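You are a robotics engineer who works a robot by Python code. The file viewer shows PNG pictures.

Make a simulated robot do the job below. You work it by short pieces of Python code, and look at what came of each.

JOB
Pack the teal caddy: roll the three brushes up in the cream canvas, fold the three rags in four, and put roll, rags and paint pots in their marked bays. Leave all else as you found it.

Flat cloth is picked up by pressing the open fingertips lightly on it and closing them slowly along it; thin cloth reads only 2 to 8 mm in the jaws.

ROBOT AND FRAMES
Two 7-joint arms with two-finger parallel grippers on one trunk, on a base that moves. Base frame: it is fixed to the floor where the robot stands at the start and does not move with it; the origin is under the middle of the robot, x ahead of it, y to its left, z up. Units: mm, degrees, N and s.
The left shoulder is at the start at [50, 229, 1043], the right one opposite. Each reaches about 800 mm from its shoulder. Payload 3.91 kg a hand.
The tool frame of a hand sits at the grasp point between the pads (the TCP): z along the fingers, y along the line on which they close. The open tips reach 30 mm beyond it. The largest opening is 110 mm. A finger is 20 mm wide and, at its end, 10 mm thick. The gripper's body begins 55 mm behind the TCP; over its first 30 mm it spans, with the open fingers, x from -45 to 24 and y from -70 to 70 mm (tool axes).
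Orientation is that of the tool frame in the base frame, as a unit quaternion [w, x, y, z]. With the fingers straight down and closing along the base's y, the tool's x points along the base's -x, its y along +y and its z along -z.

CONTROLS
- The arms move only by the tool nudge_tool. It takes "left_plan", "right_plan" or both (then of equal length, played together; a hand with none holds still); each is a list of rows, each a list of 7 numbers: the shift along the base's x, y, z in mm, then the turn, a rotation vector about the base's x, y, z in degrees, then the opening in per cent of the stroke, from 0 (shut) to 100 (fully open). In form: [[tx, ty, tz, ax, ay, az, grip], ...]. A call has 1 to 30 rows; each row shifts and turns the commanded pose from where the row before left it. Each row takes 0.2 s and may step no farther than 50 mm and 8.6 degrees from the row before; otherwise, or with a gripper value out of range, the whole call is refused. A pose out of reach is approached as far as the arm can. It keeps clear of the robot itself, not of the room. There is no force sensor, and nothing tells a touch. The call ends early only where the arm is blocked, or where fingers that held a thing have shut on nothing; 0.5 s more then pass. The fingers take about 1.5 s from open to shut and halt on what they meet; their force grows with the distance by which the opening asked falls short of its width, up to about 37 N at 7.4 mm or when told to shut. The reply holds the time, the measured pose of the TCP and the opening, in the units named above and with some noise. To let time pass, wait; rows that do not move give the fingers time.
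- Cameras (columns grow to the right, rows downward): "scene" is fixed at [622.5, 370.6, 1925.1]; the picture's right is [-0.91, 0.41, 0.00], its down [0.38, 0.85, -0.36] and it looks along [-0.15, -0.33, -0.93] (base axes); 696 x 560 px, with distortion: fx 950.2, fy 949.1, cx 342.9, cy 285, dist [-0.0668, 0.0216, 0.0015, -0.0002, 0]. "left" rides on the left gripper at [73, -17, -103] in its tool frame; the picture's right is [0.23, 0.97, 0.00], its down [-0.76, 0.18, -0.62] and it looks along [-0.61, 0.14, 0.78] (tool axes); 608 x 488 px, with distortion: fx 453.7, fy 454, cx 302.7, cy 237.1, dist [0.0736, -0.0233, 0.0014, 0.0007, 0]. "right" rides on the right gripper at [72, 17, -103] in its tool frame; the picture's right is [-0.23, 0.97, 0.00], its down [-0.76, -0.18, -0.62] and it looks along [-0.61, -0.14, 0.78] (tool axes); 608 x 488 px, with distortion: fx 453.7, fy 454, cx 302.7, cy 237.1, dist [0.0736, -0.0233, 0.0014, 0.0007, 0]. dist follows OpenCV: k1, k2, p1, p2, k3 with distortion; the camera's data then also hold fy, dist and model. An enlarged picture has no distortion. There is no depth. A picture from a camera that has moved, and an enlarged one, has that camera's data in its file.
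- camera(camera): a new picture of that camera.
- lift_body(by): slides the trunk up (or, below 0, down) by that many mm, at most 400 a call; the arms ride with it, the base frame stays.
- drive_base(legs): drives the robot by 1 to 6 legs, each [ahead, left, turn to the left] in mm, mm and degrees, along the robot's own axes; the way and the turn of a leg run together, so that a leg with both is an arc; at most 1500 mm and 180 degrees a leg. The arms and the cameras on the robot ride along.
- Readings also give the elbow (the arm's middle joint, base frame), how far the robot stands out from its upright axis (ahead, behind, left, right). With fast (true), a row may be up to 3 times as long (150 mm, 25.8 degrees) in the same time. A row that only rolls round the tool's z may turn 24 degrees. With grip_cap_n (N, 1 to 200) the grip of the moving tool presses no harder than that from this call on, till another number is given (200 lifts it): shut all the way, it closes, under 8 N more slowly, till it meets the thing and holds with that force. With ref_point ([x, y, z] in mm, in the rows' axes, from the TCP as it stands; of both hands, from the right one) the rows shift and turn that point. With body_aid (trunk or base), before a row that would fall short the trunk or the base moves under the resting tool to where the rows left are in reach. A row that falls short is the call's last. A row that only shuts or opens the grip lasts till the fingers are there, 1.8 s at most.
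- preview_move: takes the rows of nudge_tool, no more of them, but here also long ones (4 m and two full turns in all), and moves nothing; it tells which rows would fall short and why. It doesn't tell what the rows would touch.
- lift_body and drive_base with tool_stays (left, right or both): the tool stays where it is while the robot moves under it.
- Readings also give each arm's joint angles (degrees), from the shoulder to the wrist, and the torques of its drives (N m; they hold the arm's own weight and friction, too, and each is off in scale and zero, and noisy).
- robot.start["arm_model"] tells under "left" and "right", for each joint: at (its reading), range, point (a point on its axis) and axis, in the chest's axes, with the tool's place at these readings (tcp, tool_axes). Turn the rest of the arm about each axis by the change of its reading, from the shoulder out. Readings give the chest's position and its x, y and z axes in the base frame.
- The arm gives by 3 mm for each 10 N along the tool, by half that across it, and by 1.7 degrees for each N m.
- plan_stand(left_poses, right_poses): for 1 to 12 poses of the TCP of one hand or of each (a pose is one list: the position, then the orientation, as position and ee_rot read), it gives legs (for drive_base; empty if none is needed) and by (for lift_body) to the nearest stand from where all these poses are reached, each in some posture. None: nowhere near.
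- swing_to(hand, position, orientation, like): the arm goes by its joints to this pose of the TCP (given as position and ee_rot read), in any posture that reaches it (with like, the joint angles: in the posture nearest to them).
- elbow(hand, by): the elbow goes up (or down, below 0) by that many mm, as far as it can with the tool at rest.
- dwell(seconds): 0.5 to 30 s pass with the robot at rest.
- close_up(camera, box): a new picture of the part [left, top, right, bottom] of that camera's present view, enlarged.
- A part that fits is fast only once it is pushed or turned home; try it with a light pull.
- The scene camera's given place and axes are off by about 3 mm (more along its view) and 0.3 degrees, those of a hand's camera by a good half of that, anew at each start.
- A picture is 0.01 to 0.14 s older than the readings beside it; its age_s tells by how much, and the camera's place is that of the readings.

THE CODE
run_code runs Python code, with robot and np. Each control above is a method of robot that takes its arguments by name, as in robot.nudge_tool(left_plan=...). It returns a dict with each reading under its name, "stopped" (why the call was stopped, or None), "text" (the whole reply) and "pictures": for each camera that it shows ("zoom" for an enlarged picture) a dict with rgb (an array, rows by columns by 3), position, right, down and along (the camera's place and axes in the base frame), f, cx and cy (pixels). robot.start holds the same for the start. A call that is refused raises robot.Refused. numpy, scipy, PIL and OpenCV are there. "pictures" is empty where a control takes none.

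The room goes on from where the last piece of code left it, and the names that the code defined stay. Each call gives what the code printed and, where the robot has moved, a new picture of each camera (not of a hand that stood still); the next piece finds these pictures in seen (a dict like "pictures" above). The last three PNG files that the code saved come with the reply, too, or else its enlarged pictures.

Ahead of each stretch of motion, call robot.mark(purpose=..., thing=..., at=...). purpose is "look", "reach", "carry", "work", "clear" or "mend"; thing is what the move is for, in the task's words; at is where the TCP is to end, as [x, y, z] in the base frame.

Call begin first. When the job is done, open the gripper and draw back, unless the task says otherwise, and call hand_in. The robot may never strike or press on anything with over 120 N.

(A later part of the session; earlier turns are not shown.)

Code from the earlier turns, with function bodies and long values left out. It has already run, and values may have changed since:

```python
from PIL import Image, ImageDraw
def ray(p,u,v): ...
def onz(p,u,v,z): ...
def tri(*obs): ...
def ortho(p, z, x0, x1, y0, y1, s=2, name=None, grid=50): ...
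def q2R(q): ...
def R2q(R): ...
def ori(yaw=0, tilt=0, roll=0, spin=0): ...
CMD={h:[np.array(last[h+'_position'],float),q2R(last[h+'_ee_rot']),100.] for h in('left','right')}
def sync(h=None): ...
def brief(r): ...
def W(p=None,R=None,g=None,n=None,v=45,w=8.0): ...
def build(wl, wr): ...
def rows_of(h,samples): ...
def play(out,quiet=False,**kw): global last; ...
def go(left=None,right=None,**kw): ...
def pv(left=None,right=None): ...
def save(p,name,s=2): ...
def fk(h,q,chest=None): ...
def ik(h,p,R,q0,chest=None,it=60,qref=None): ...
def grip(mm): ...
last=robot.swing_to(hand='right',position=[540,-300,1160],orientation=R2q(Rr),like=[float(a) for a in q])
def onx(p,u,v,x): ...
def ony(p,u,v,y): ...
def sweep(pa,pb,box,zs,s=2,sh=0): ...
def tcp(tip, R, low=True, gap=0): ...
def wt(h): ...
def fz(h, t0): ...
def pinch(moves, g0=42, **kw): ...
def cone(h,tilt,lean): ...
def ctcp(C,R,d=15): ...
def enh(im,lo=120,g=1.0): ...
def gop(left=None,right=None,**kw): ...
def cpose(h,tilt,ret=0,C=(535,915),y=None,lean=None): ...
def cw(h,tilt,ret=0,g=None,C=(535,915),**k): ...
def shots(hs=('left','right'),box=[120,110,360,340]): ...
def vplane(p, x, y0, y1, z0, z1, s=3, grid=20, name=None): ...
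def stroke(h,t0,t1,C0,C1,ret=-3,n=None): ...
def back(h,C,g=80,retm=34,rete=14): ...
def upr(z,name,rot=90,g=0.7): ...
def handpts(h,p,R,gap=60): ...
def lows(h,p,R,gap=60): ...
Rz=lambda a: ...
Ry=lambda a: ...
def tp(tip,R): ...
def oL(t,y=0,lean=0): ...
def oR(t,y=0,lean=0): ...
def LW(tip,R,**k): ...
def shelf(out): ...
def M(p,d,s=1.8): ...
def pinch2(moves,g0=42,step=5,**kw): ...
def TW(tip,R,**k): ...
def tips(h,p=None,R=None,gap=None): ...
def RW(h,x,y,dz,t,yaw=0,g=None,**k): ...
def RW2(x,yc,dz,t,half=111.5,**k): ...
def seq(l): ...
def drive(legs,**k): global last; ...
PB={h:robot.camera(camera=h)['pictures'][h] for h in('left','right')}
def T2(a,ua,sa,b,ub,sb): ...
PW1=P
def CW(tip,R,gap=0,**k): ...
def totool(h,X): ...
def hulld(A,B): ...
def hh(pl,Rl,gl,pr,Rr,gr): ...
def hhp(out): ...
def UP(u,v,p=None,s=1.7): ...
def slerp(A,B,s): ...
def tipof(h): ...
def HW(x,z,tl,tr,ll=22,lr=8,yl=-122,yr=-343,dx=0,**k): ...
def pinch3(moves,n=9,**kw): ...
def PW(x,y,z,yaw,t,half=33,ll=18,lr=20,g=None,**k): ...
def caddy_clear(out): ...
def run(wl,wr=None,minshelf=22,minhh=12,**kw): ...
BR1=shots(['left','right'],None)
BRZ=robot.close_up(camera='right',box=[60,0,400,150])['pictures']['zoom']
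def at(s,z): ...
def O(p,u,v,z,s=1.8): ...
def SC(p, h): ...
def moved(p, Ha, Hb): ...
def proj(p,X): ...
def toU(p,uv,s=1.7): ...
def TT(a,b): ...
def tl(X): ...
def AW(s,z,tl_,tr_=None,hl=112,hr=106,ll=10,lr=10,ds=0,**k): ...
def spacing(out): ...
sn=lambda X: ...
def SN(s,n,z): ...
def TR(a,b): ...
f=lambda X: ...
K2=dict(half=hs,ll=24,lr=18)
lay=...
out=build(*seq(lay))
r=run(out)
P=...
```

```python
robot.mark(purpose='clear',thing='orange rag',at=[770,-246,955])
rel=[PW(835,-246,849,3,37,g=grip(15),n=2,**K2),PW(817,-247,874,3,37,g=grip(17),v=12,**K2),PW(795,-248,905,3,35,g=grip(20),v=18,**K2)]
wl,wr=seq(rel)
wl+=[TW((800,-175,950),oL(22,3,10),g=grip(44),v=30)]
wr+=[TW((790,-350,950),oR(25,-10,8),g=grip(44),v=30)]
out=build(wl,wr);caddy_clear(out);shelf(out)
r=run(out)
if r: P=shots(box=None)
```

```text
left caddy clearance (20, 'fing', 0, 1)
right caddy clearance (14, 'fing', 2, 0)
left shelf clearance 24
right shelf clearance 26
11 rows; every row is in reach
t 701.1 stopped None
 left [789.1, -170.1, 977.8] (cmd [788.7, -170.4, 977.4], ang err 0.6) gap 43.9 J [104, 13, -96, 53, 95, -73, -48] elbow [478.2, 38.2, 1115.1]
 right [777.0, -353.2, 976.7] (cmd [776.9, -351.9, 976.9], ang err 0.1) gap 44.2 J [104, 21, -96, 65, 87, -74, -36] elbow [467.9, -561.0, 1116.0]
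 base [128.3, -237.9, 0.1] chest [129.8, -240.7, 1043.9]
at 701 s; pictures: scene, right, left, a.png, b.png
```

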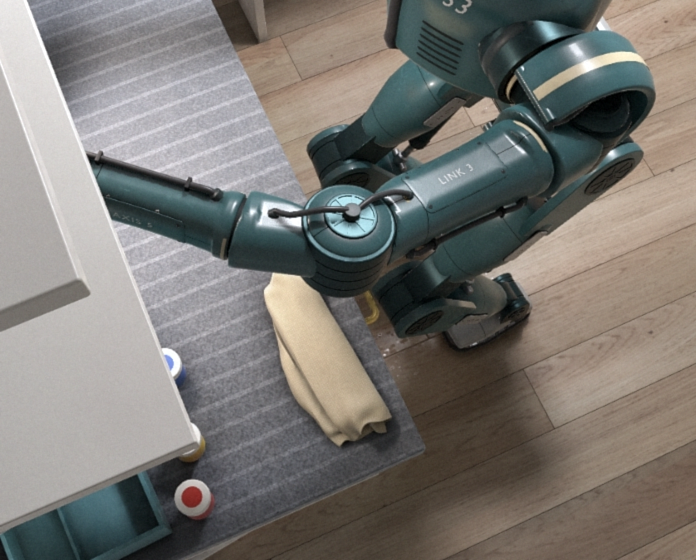

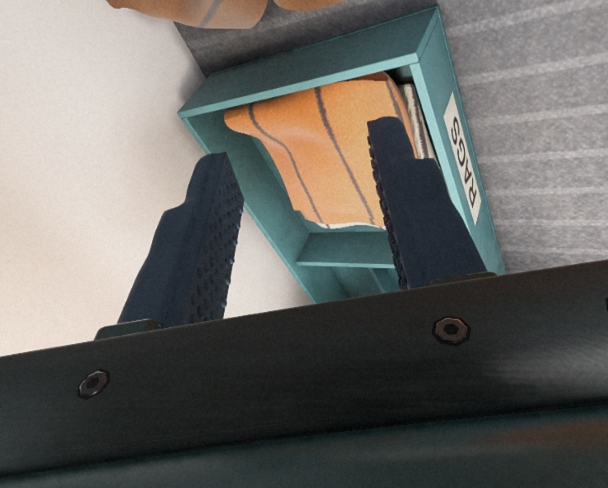

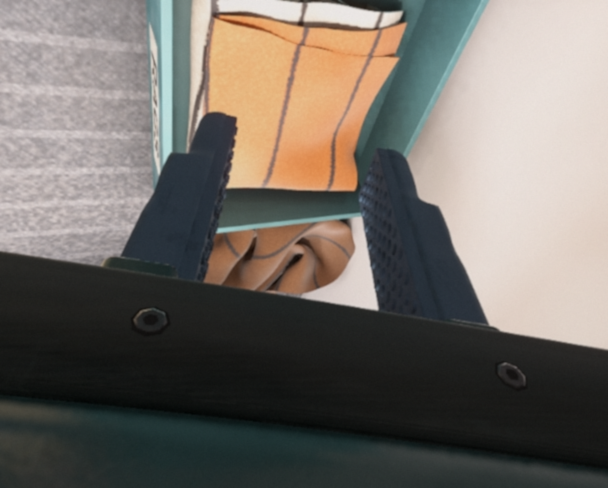

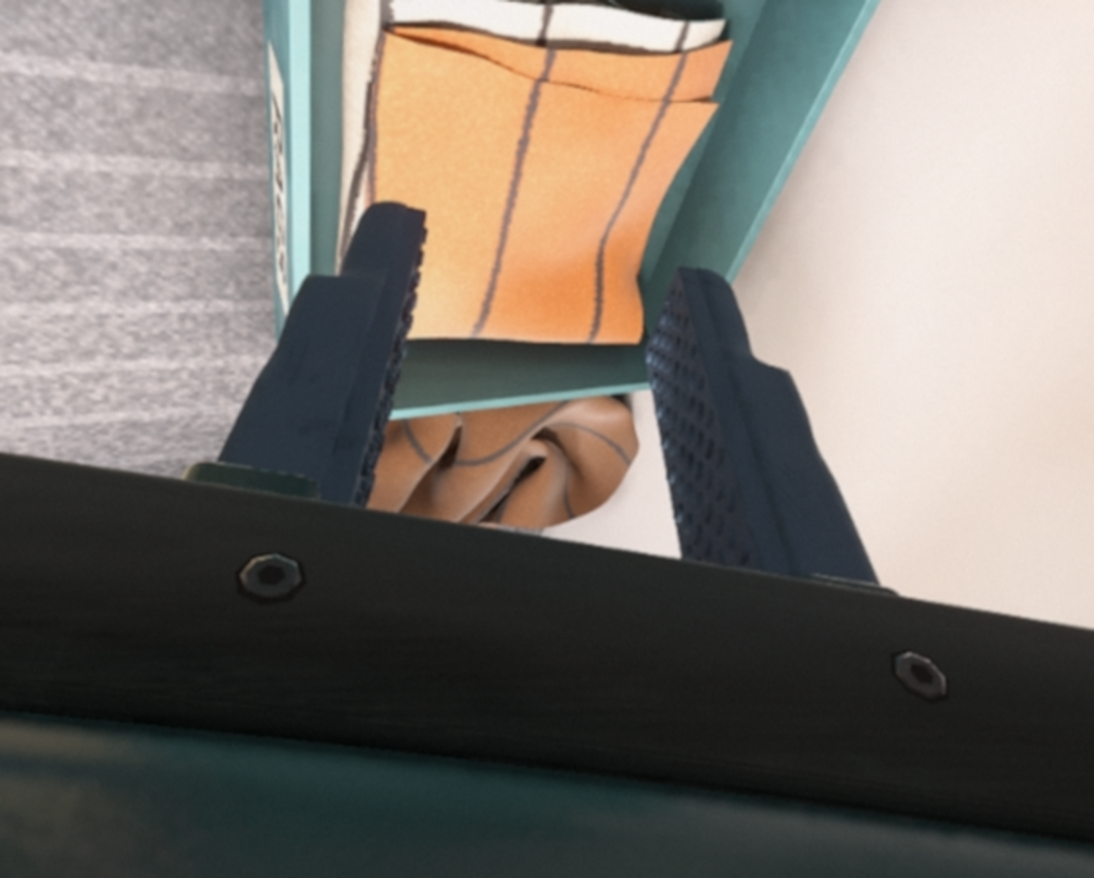

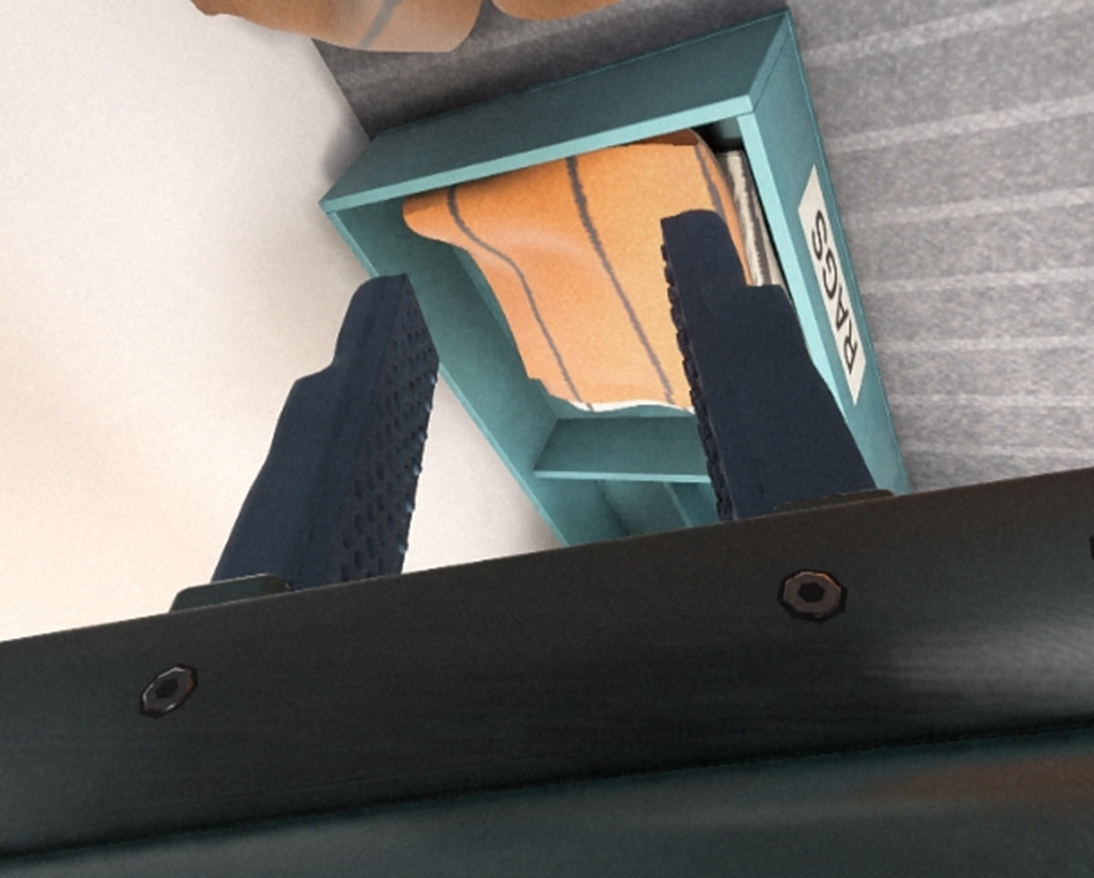

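```python
for n,a,b in[('top corner',(718,102),(526,378)),('inner corner',(732,42),(548,395)),('stripe2 fold',(476,336),(572,160)),('stripe1 fold',(594,341),(455,190)),('far fold end',(641,342),(408,200))]:
    print(n,T2(P['left'],a,1.8,P['right'],b,1.8))
ZL=robot.close_up(camera='left',box=[195,200,375,305])['pictures']['zoom'];upr(ZL,'a.png',0,0.8);BRL=ZL
for nm in('BR1','BRZ','PA','PB','PW1'):
    v=globals()[nm];print(nm,type(v),[k for k in v.keys()][:6], np.round(v['position']) if 'position' in v else {k:np.round(v[k]['position']) for k in v})
save(BRZ if 'rgb' in BRZ else list(BRZ.values())[0],'b.png',1.6)
save(BR1['right'],'c.png',1.8)
```

```text
top corner (array([ 924.3, -203.9,  820.6]), [0.4, 0.4])
inner corner (array([ 923.6, -185.6,  814.1]), [0.2, 0.2])
stripe2 fold (array([ 853.7, -310.7,  824.7]), [0.2, 0.2])
stripe1 fold (array([ 904.5, -309.3,  830.8]), [2.3, 2.3])
far fold end (array([ 927.1, -309.1,  832.6]), [2.7, 2.7])
BR1 <class 'dict'> ['left', 'right'] {'left': array([ 718., -158., 1002.]), 'right': array([ 712., -560., 1002.])}
BRZ <class 'dict'> ['position', 'right', 'down', 'along', 'f', 'cx'] [ 712. -560. 1002.]
PA <class 'dict'> ['left', 'right'] {'left': array([ 500., -188., 1036.]), 'right': array([ 499., -354., 1037.])}
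PB <class 'dict'> ['left', 'right'] {'left': array([ 540., -448., 1036.]), 'right': array([ 538., -613., 1037.])}
PW1 <class 'dict'> ['left', 'right'] {'left': array([ 661., -468.,  926.]), 'right': array([ 538., -612., 1037.])}
at 701 s; pictures: a.png, b.png, c.png
```

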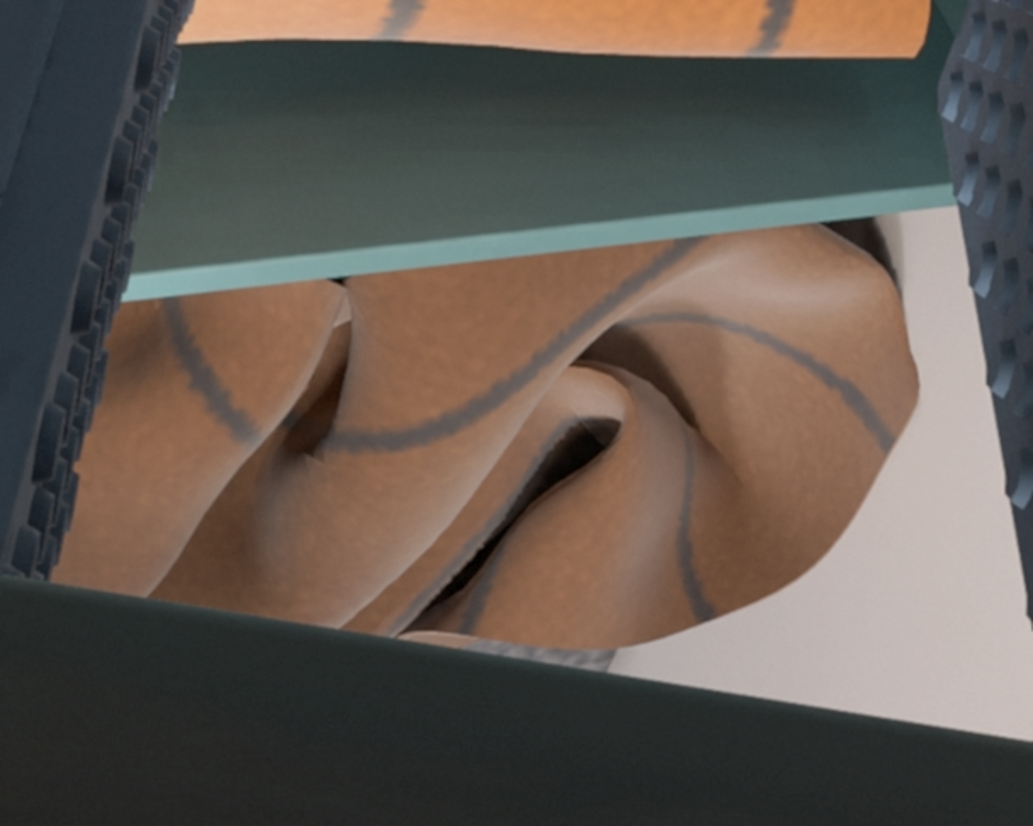

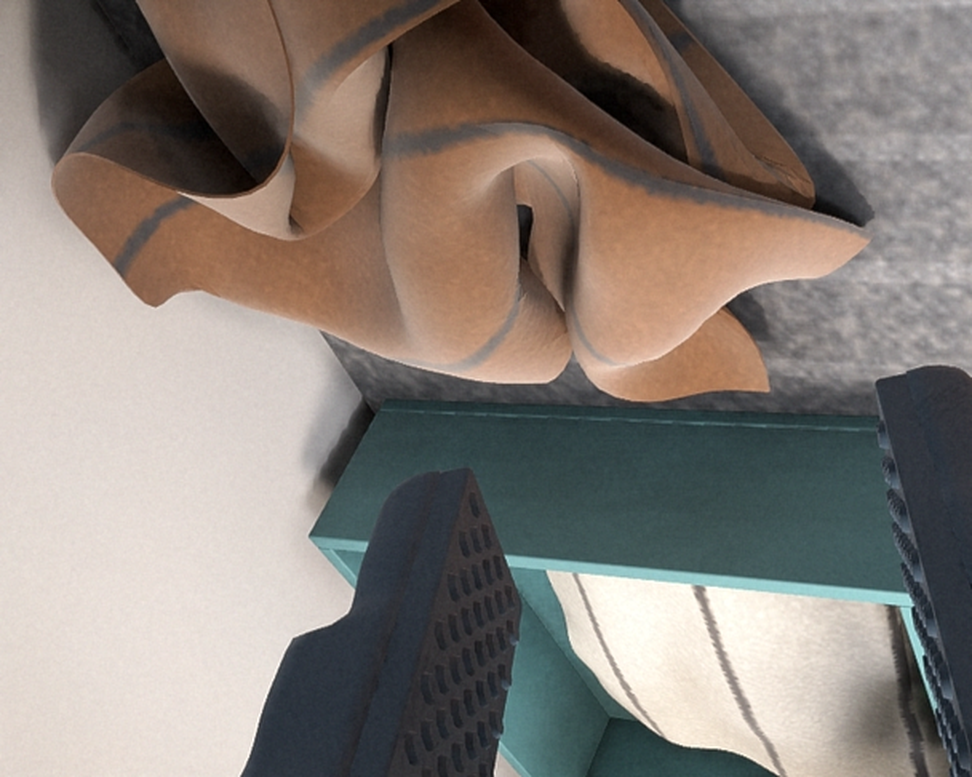

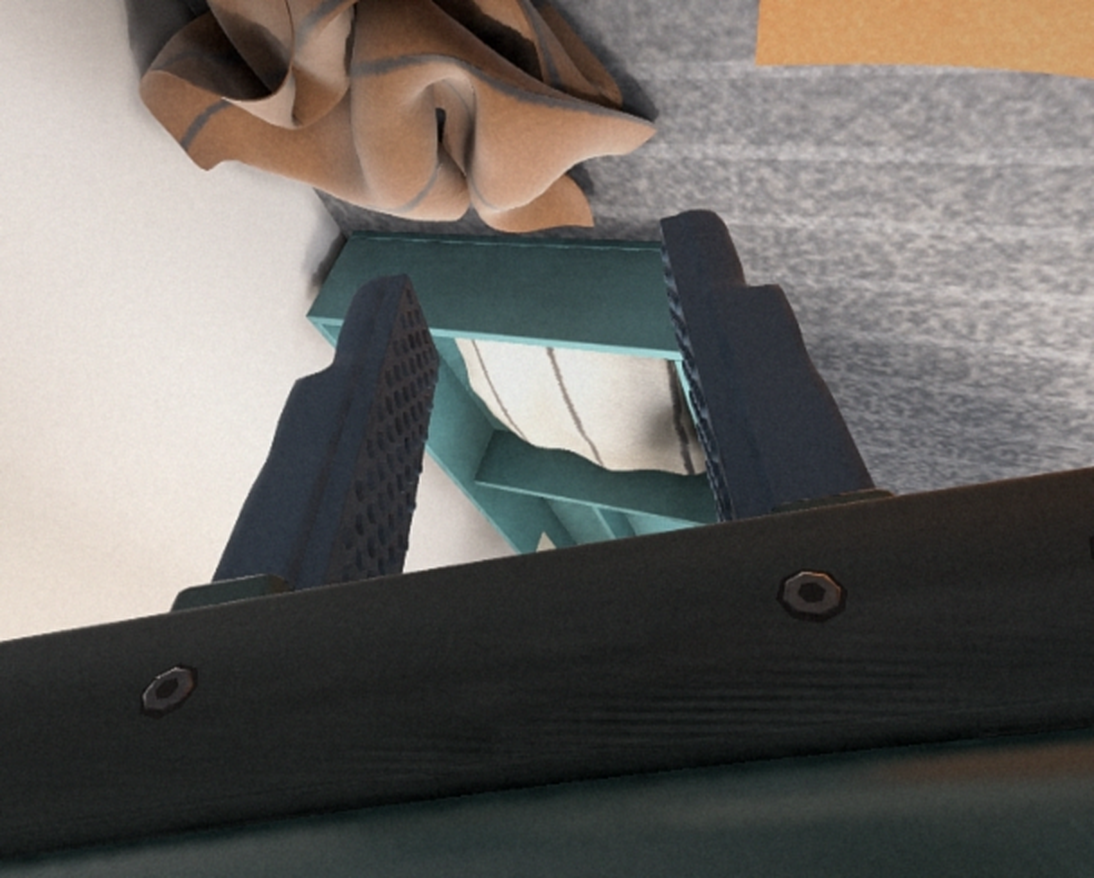

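```python
def crop(p,X,name,half=70,rot=180,g=0.75):
    u,v=proj(p,X);I=Image.fromarray((np.clip((p['rgb']/255.)**g,0,1)*255).astype('u1'))
    box=(int(u-half*1.25),int(v-half),int(u+half*1.25),int(v+half));s=800/(2*half)
    I.crop(box).resize((int((box[2]-box[0])*s),800),Image.LANCZOS).save(name);print(name,box,s);return box,s
X=[860,-420,830]
c1=crop(PW1['left'],X,'a.png',half=130)
c2=crop(PB['right'],X,'b.png',half=80)
c3=crop(PB['left'],X,'c.png',half=80)
```

```text
a.png (346, 49, 671, 309) 3.076923076923077
b.png (527, 108, 727, 268) 5.0
c.png (169, 162, 369, 322) 5.0
at 701 s; pictures: a.png, b.png, c.png
```

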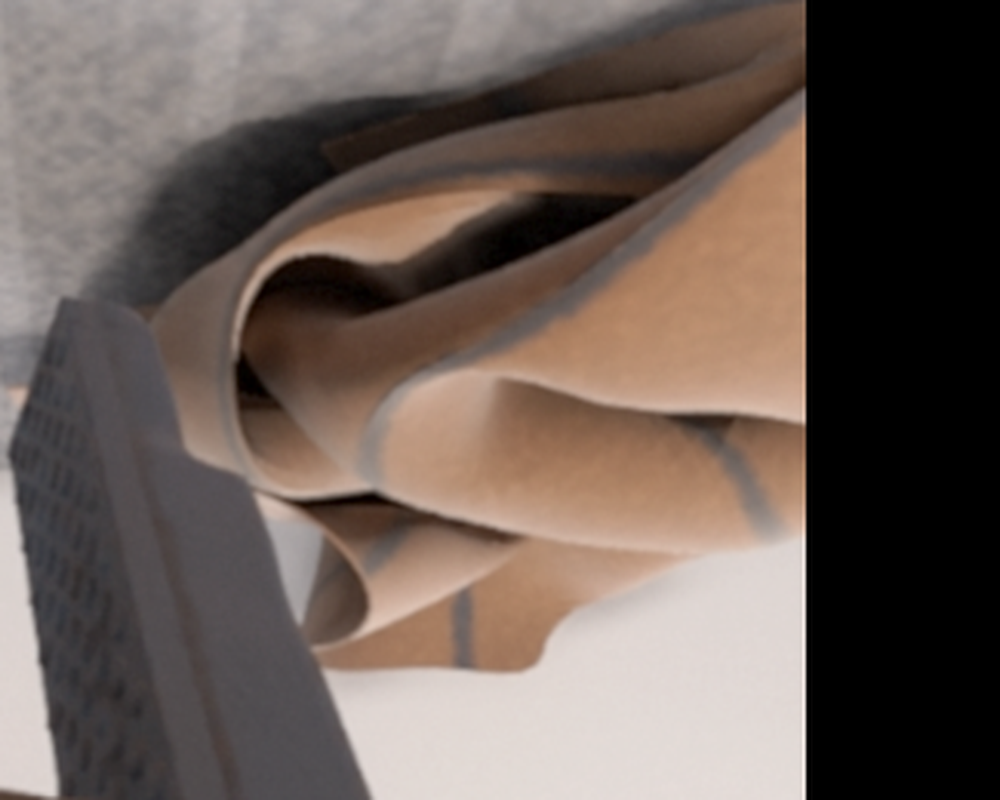

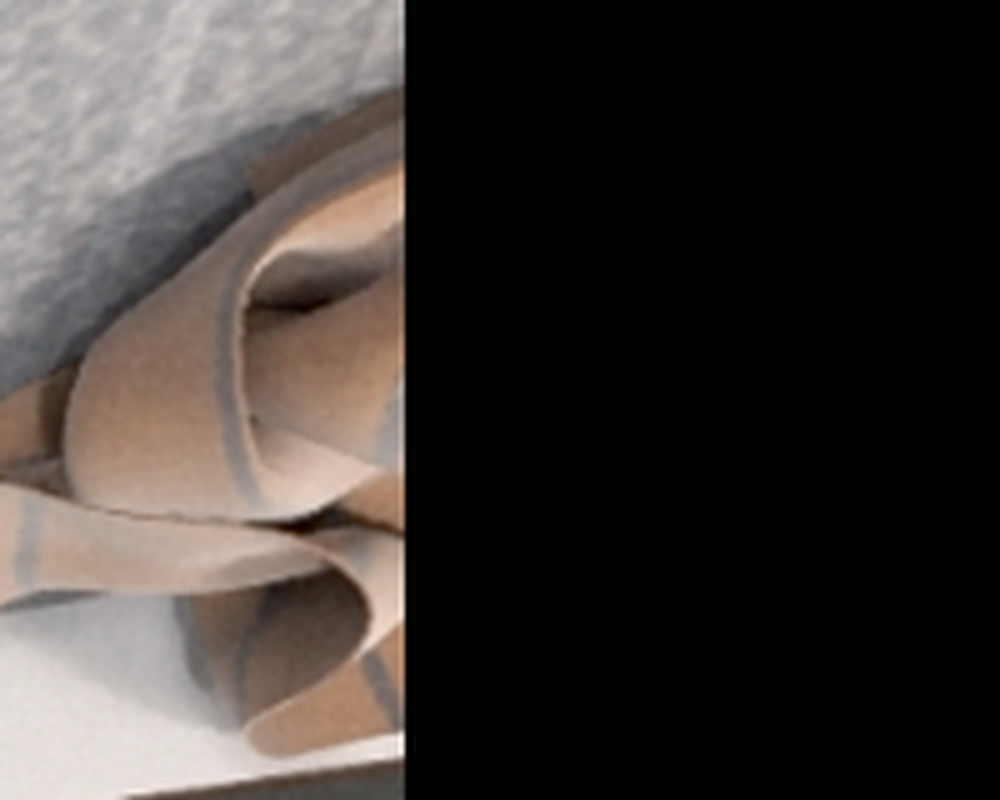

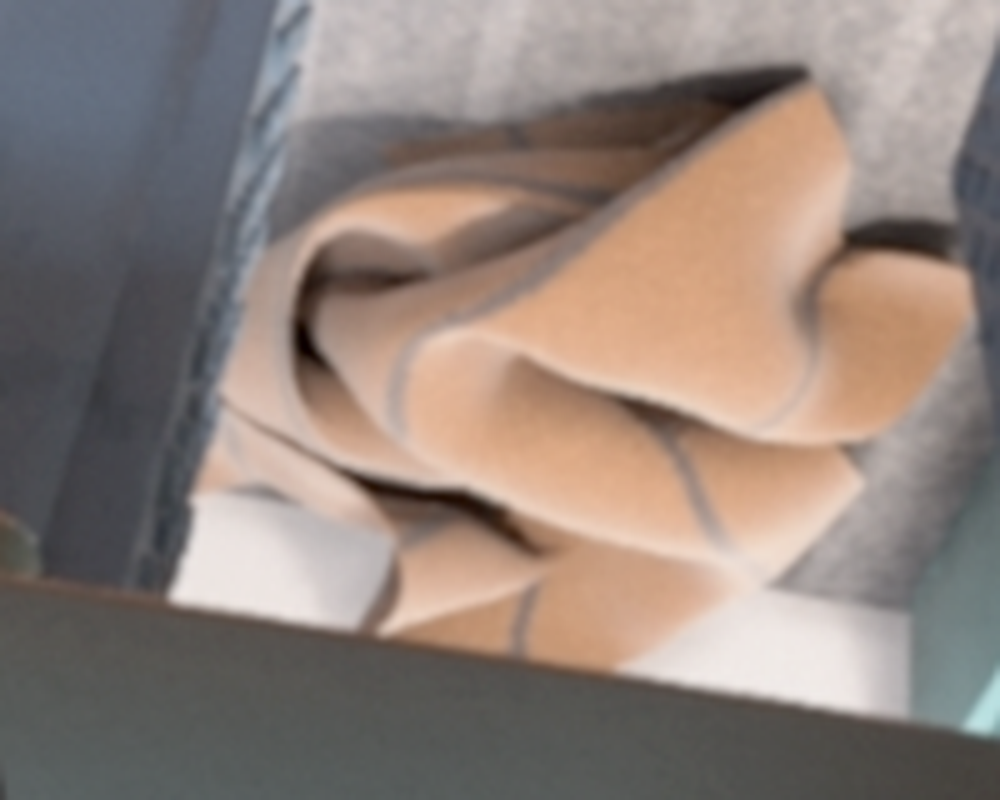

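```python
robot.mark(purpose='reach',thing='brown rag (corner)',at=[800,-510,945])
wl=[TW((720,-140,940),oL(20,3,25),v=35),TW((590,-85,945),oL(5,3,52),v=35),TW((540,-65,950),oL(0,3,60),g=grip(28),v=35)]
wr=[TW((795,-420,940),oR(30,-8,12),v=35),TW((805,-490,928),oR(35,-5,16),v=35),TW((812,-520,920),oR(38,-5,18),v=35)]
out=build(wl,wr);shelf(out);caddy_clear(out)
r=run(out)
if r:
    B2=robot.camera(camera='right')['pictures']['right'];save(B2,'a.png',1.8)
    u,v=proj(B2,[880,-450,830]);print(u,v)
    B2Z=robot.close_up(camera='right',box=[max(0,int(u-150)),max(0,int(v-120)),int(u+150),int(v+120)])['pictures']['zoom'];upr(B2Z,'b.png',180,0.75)
```

```text
left shelf clearance 29
right shelf clearance 32
left caddy clearance (1000000000.0,)
right caddy clearance (186, 'fing', 0, 8)
9 rows; every row is in reach
t 704.0 stopped None
 left [539.4, -39.1, 965.9] (cmd [538.6, -39.1, 965.0], ang err 0.3) gap 28.2 J [83, 75, -79, 111, 142, -60, -64] elbow [275.9, 282.8, 1034.0]
 right [792.7, -529.0, 942.2] (cmd [793.7, -527.7, 942.5], ang err 0.3) gap 44.2 J [97, 49, -93, 74, 92, -52, -65] elbow [398.9, -688.9, 1066.9]
 base [128.3, -237.9, 0.1] chest [129.5, -240.8, 1041.6]
325.3723777018533 109.72663323991428
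at 704 s; pictures: scene, right, left, a.png, b.png
```

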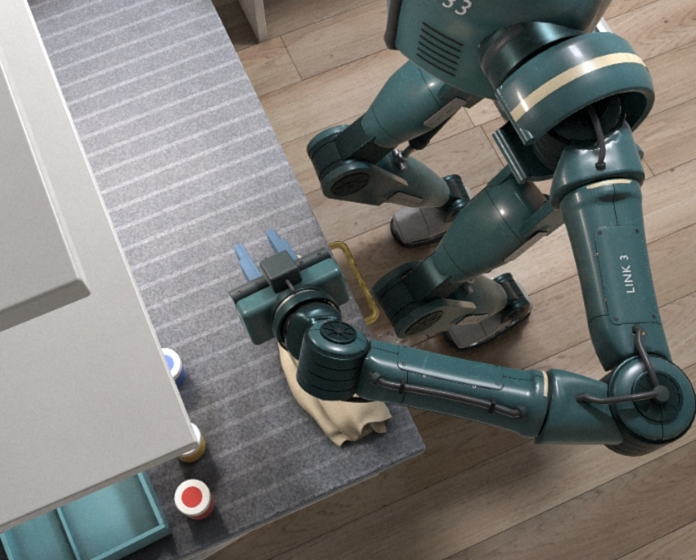

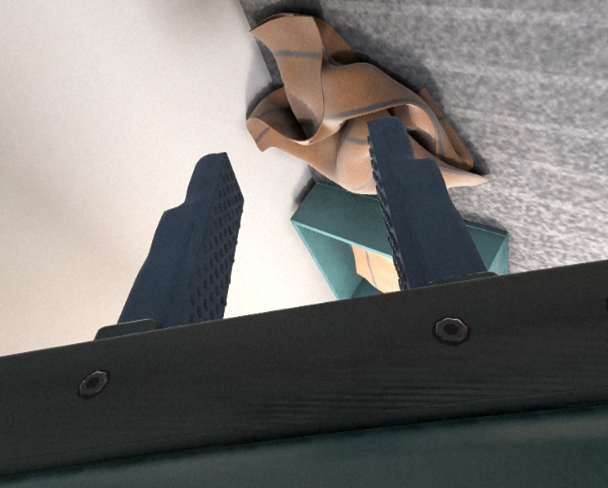

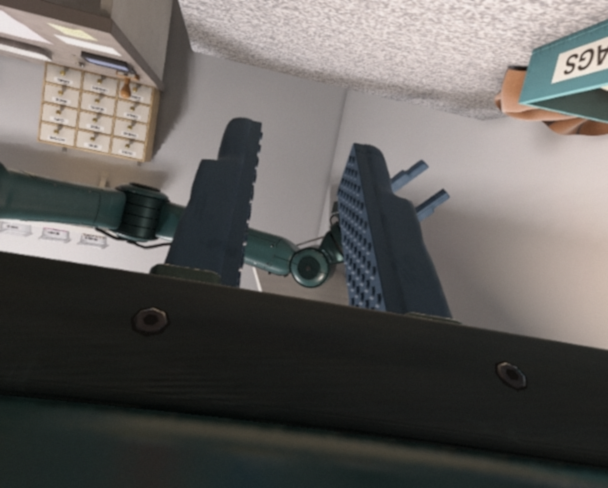

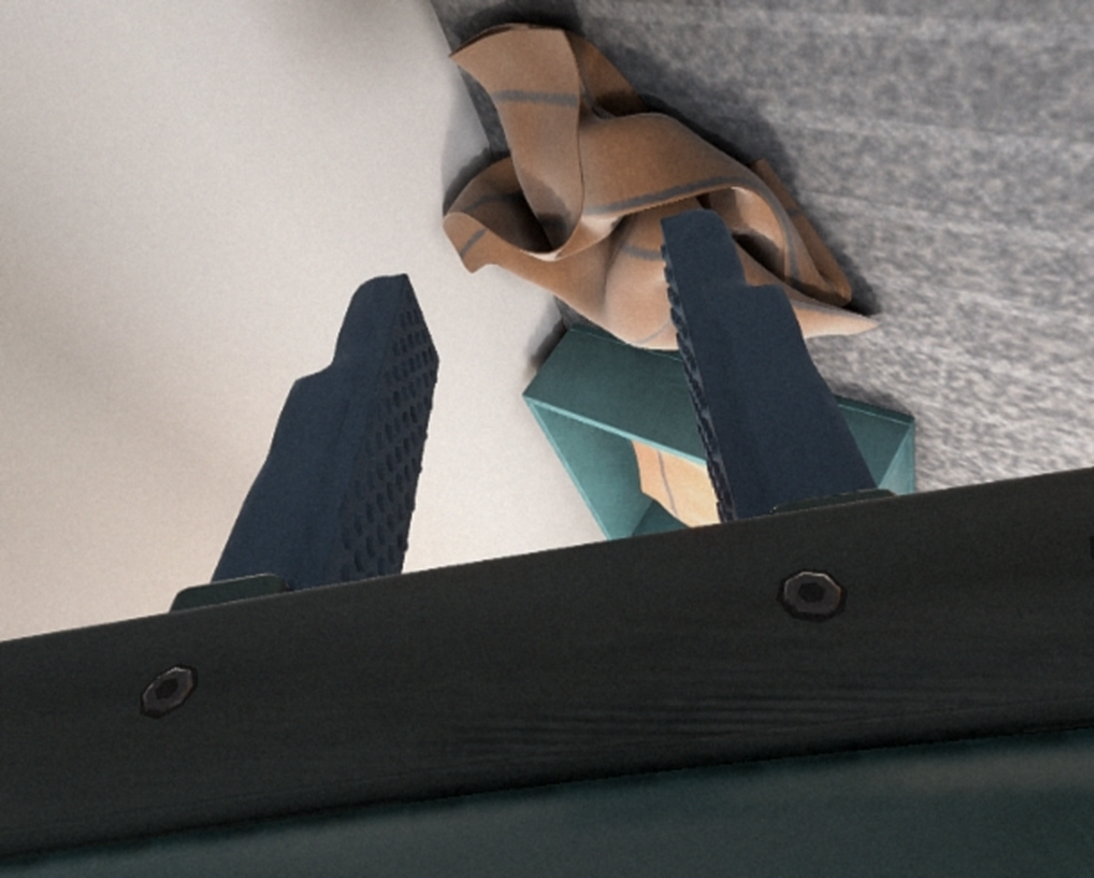

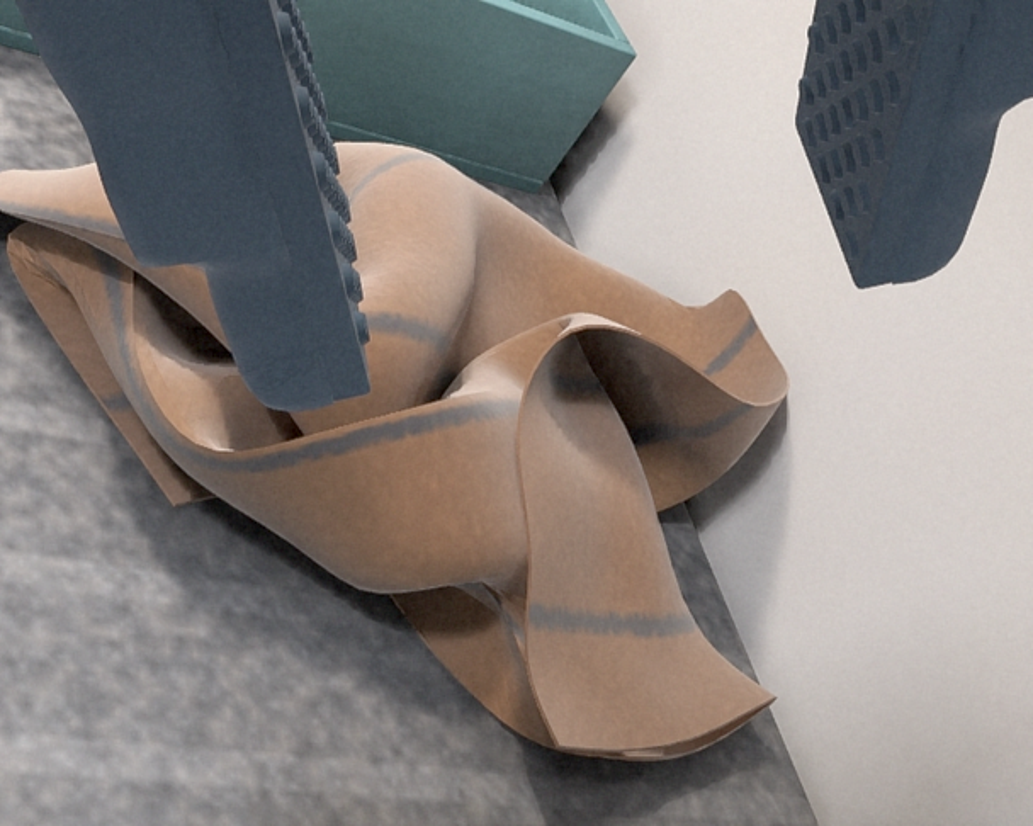

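```python
import inspect
N1=robot.camera(camera='right')['pictures']['right'];upr(N1,'a.png',180,0.7)
upr(B2Z,'b.png',180,0.7)
L1=robot.camera(camera='left')['pictures']['left'];upr(L1,'c.png',180,0.7)
```

```text
at 704 s; pictures: a.png, b.png, c.png
```

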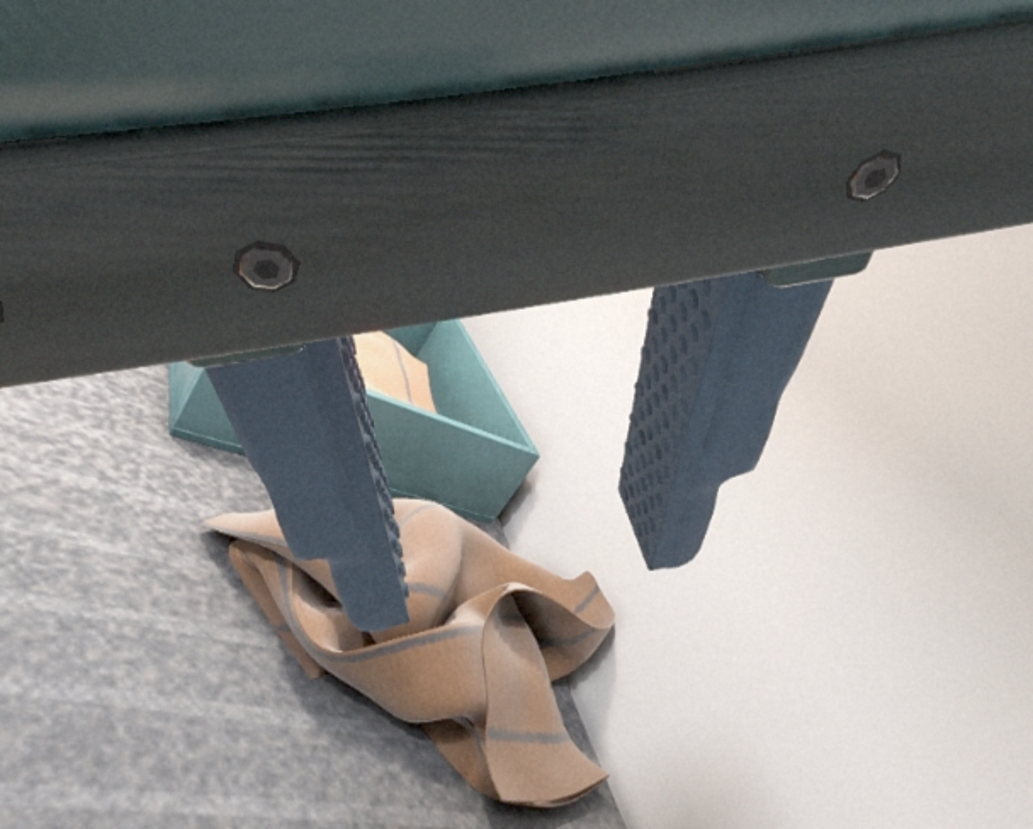

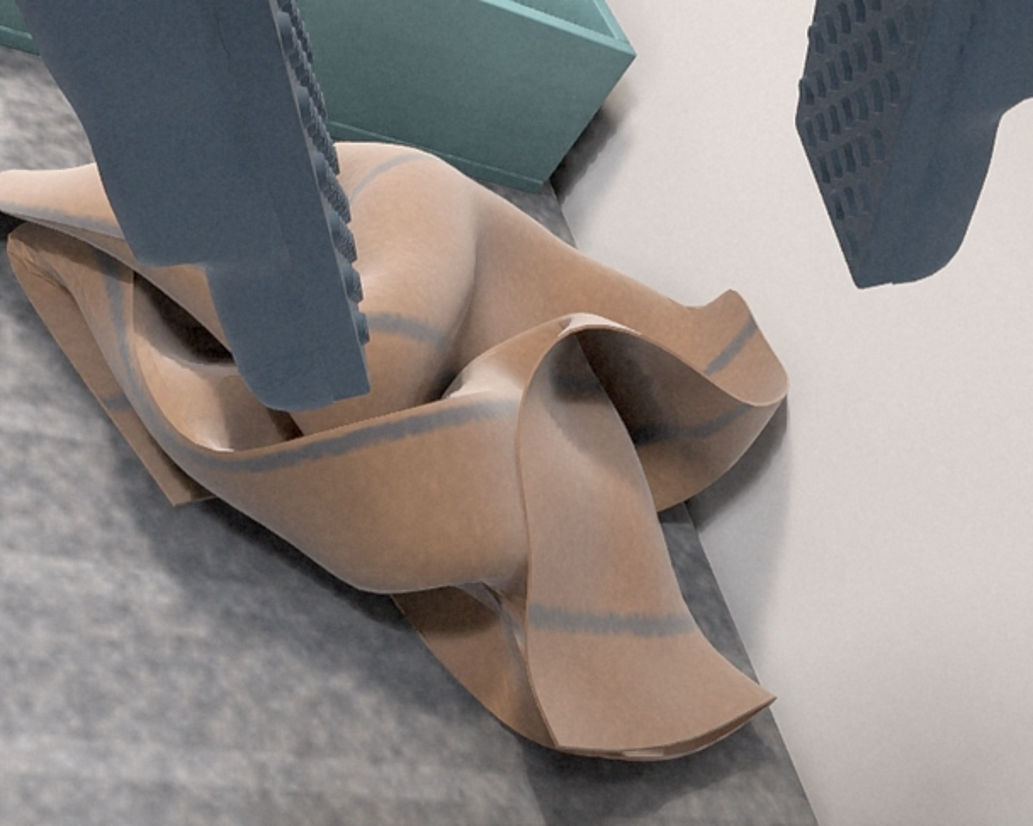

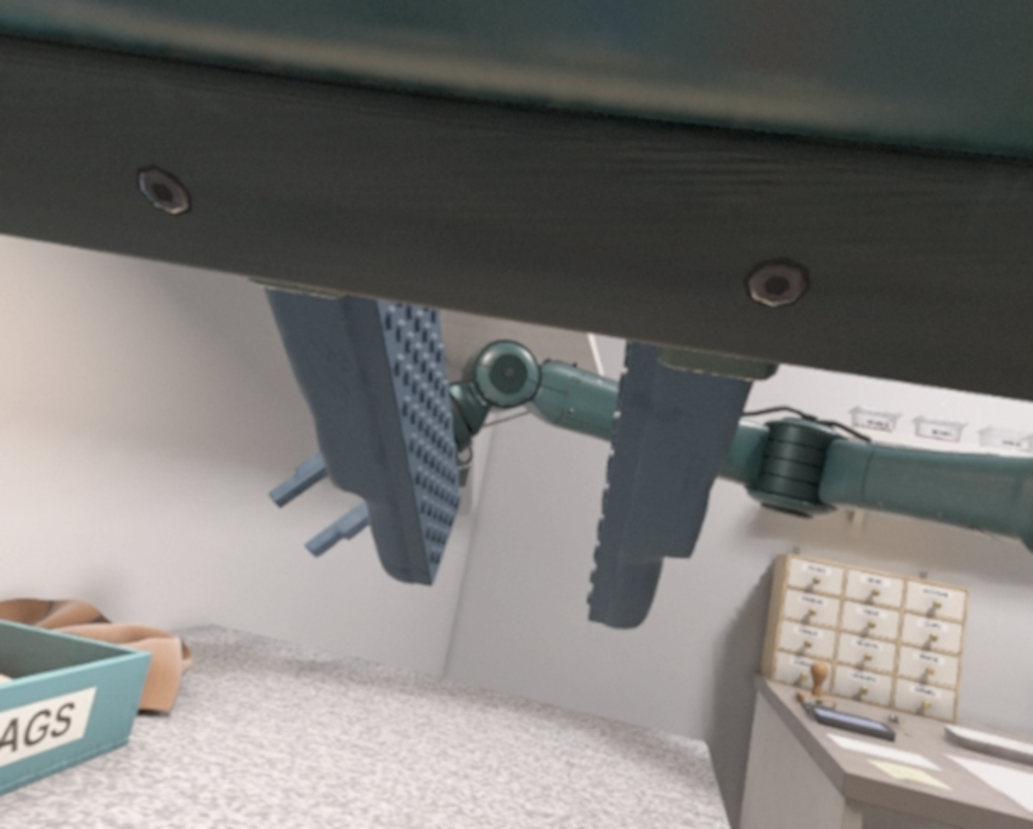

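```python
def desc(n):
    p=globals()[n]
    if 'rgb' in p: print(n,np.round(p['position']),np.round(p['along'],2),p['f'])
    else:
        for k in p: print(n,k,np.round(p[k]['position']),np.round(p[k]['along'],2),p[k]['f'])
for n in ['BR1','BRZ','BRL','PB','PW1','B2','B2Z']: desc(n)
pts={'c':(557,748),'f':(775,698),'low':(175,505),'loop':(570,320),'k':(735,292)}
for k,(u,v) in pts.items():
    print(k,[onz(B2Z,*UP(u,v,B2Z),z).round() for z in (800,820,840,860)])
def epi(p,name,rot=180,src=B2Z,pts=pts,zs=(800,810,820,830,840,850,860,870),s=1.7):
    x=(np.clip((p['rgb']/255.)**0.7,0,1)*255).astype('u1');I=Image.fromarray(x)
    h,w=x.shape[:2]
    I=I.resize((int(w*s),int(h*s)),Image.LANCZOS)
    if rot==180: I=I.rotate(180)
    d=ImageDraw.Draw(I)
    for k,(u,v) in pts.items():
        for z in zs:
            X=onz(src,*UP(u,v,src),z);q=proj(p,X)
            q=toU(p,q,s) if rot==180 else q*s
            d.ellipse([q[0]-1.5,q[1]-1.5,q[0]+1.5,q[1]+1.5],fill=(0,255,0) if z!=800 else (255,0,0))
        d.text((q[0]+3,q[1]),k,fill=(0,0,255))
    I.save(name)
epi(BRZ,'a.png');epi(BRL,'b.png')
```

```text
BR1 left [ 718. -158. 1002.] [ 0.28 -0.85 -0.44] 453.7
BR1 right [ 712. -560. 1002.] [ 0.38  0.82 -0.43] 453.7
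BRZ [ 712. -560. 1002.] [ 0.38  0.82 -0.43] 823.7
BRL [ 736.  -83. 1054.] [ 0.41 -0.72 -0.56] 1537.4
PB left [ 540. -448. 1036.] [ 0.82  0.14 -0.56] 453.7
PB right [ 538. -613. 1037.] [ 0.82 -0.14 -0.55] 453.7
PW1 left [ 661. -468.  926.] [ 0.94 -0.19 -0.3 ] 453.7
PW1 right [ 538. -612. 1037.] [ 0.82 -0.14 -0.55] 453.7
B2 [ 724. -624.  993.] [ 0.52  0.78 -0.35] 453.7
B2Z [ 724. -624.  993.] [ 0.52  0.78 -0.35] 927.2
c [array([ 897., -488.,  800.]), array([ 879., -503.,  820.]), array([ 861., -517.,  840.]), array([ 843., -531.,  860.])]
f [array([ 954., -474.,  800.]), array([ 930., -489.,  820.]), array([ 906., -505.,  840.]), array([ 882., -520.,  860.])]
low [array([ 831., -451.,  800.]), array([ 820., -469.,  820.]), array([ 809., -487.,  840.]), array([ 798., -505.,  860.])]
loop [array([ 937., -378.,  800.]), array([ 915., -403.,  820.]), array([ 893., -429.,  840.]), array([ 871., -454.,  860.])]
k [array([1004., -348.,  800.]), array([ 975., -376.,  820.]), array([ 946., -405.,  840.]), array([ 917., -434.,  860.])]
at 704 s; pictures: a.png, b.png
```

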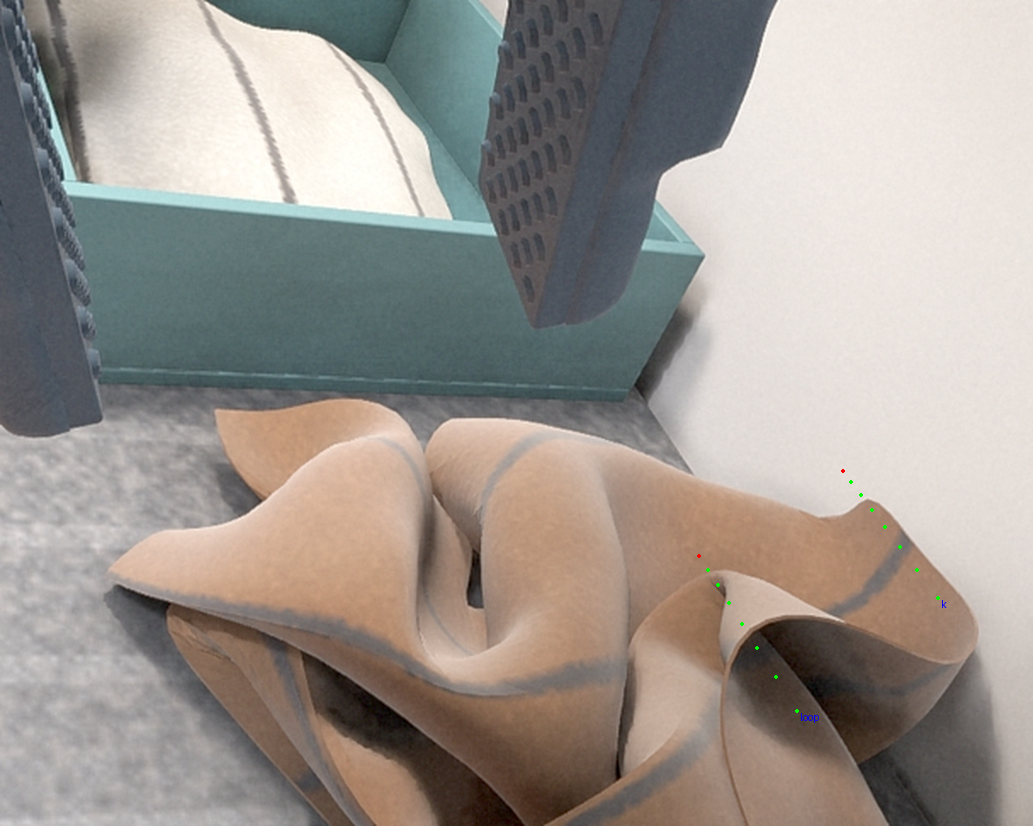

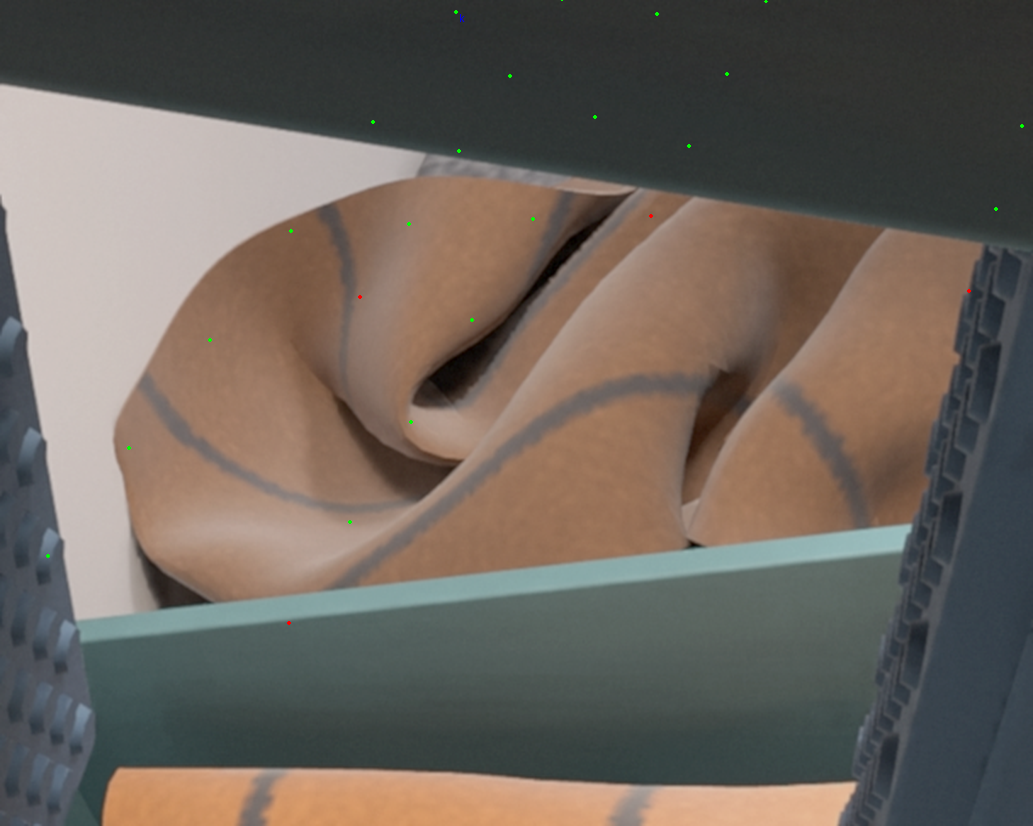

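```python
def epiz(p,name,X0,half=60,rot=180,src=B2Z,pts=pts,zs=(800,810,820,830,840,850,860)):
    u,v=proj(p,X0);I=Image.fromarray((np.clip((p['rgb']/255.)**0.7,0,1)*255).astype('u1'))
    box=(int(u-half*1.25),int(v-half),int(u+half*1.25),int(v+half));s=800/(2*half)
    I=I.crop(box).resize((int((box[2]-box[0])*s),800),Image.LANCZOS).rotate(rot)
    d=ImageDraw.Draw(I)
    for k,(u,v) in pts.items():
        for z in zs:
            X=onz(src,*UP(u,v,src),z);q=(proj(p,X)+0.5-box[:2])*s
            if rot==180:q=np.array(I.size)-q
            d.ellipse([q[0]-2,q[1]-2,q[0]+2,q[1]+2],fill=(0,255,0) if z!=800 else (255,0,0))
        d.text((q[0]+3,q[1]),k,fill=(0,0,255))
    I.save(name);print(name,box,s)
epiz(BR1['right'],'a.png',(870,-460,820),half=120)
epiz(PB['right'],'b.png',(870,-450,820),half=70,rot=0)
epiz(PW1['left'],'c.png',(870,-450,820),half=130,rot=0)
```

```text
a.png (28, -152, 328, 87) 3.3333333333333335
b.png (486, 123, 661, 263) 5.714285714285714
c.png (273, 37, 598, 297) 3.076923076923077
at 704 s; pictures: a.png, b.png, c.png
```

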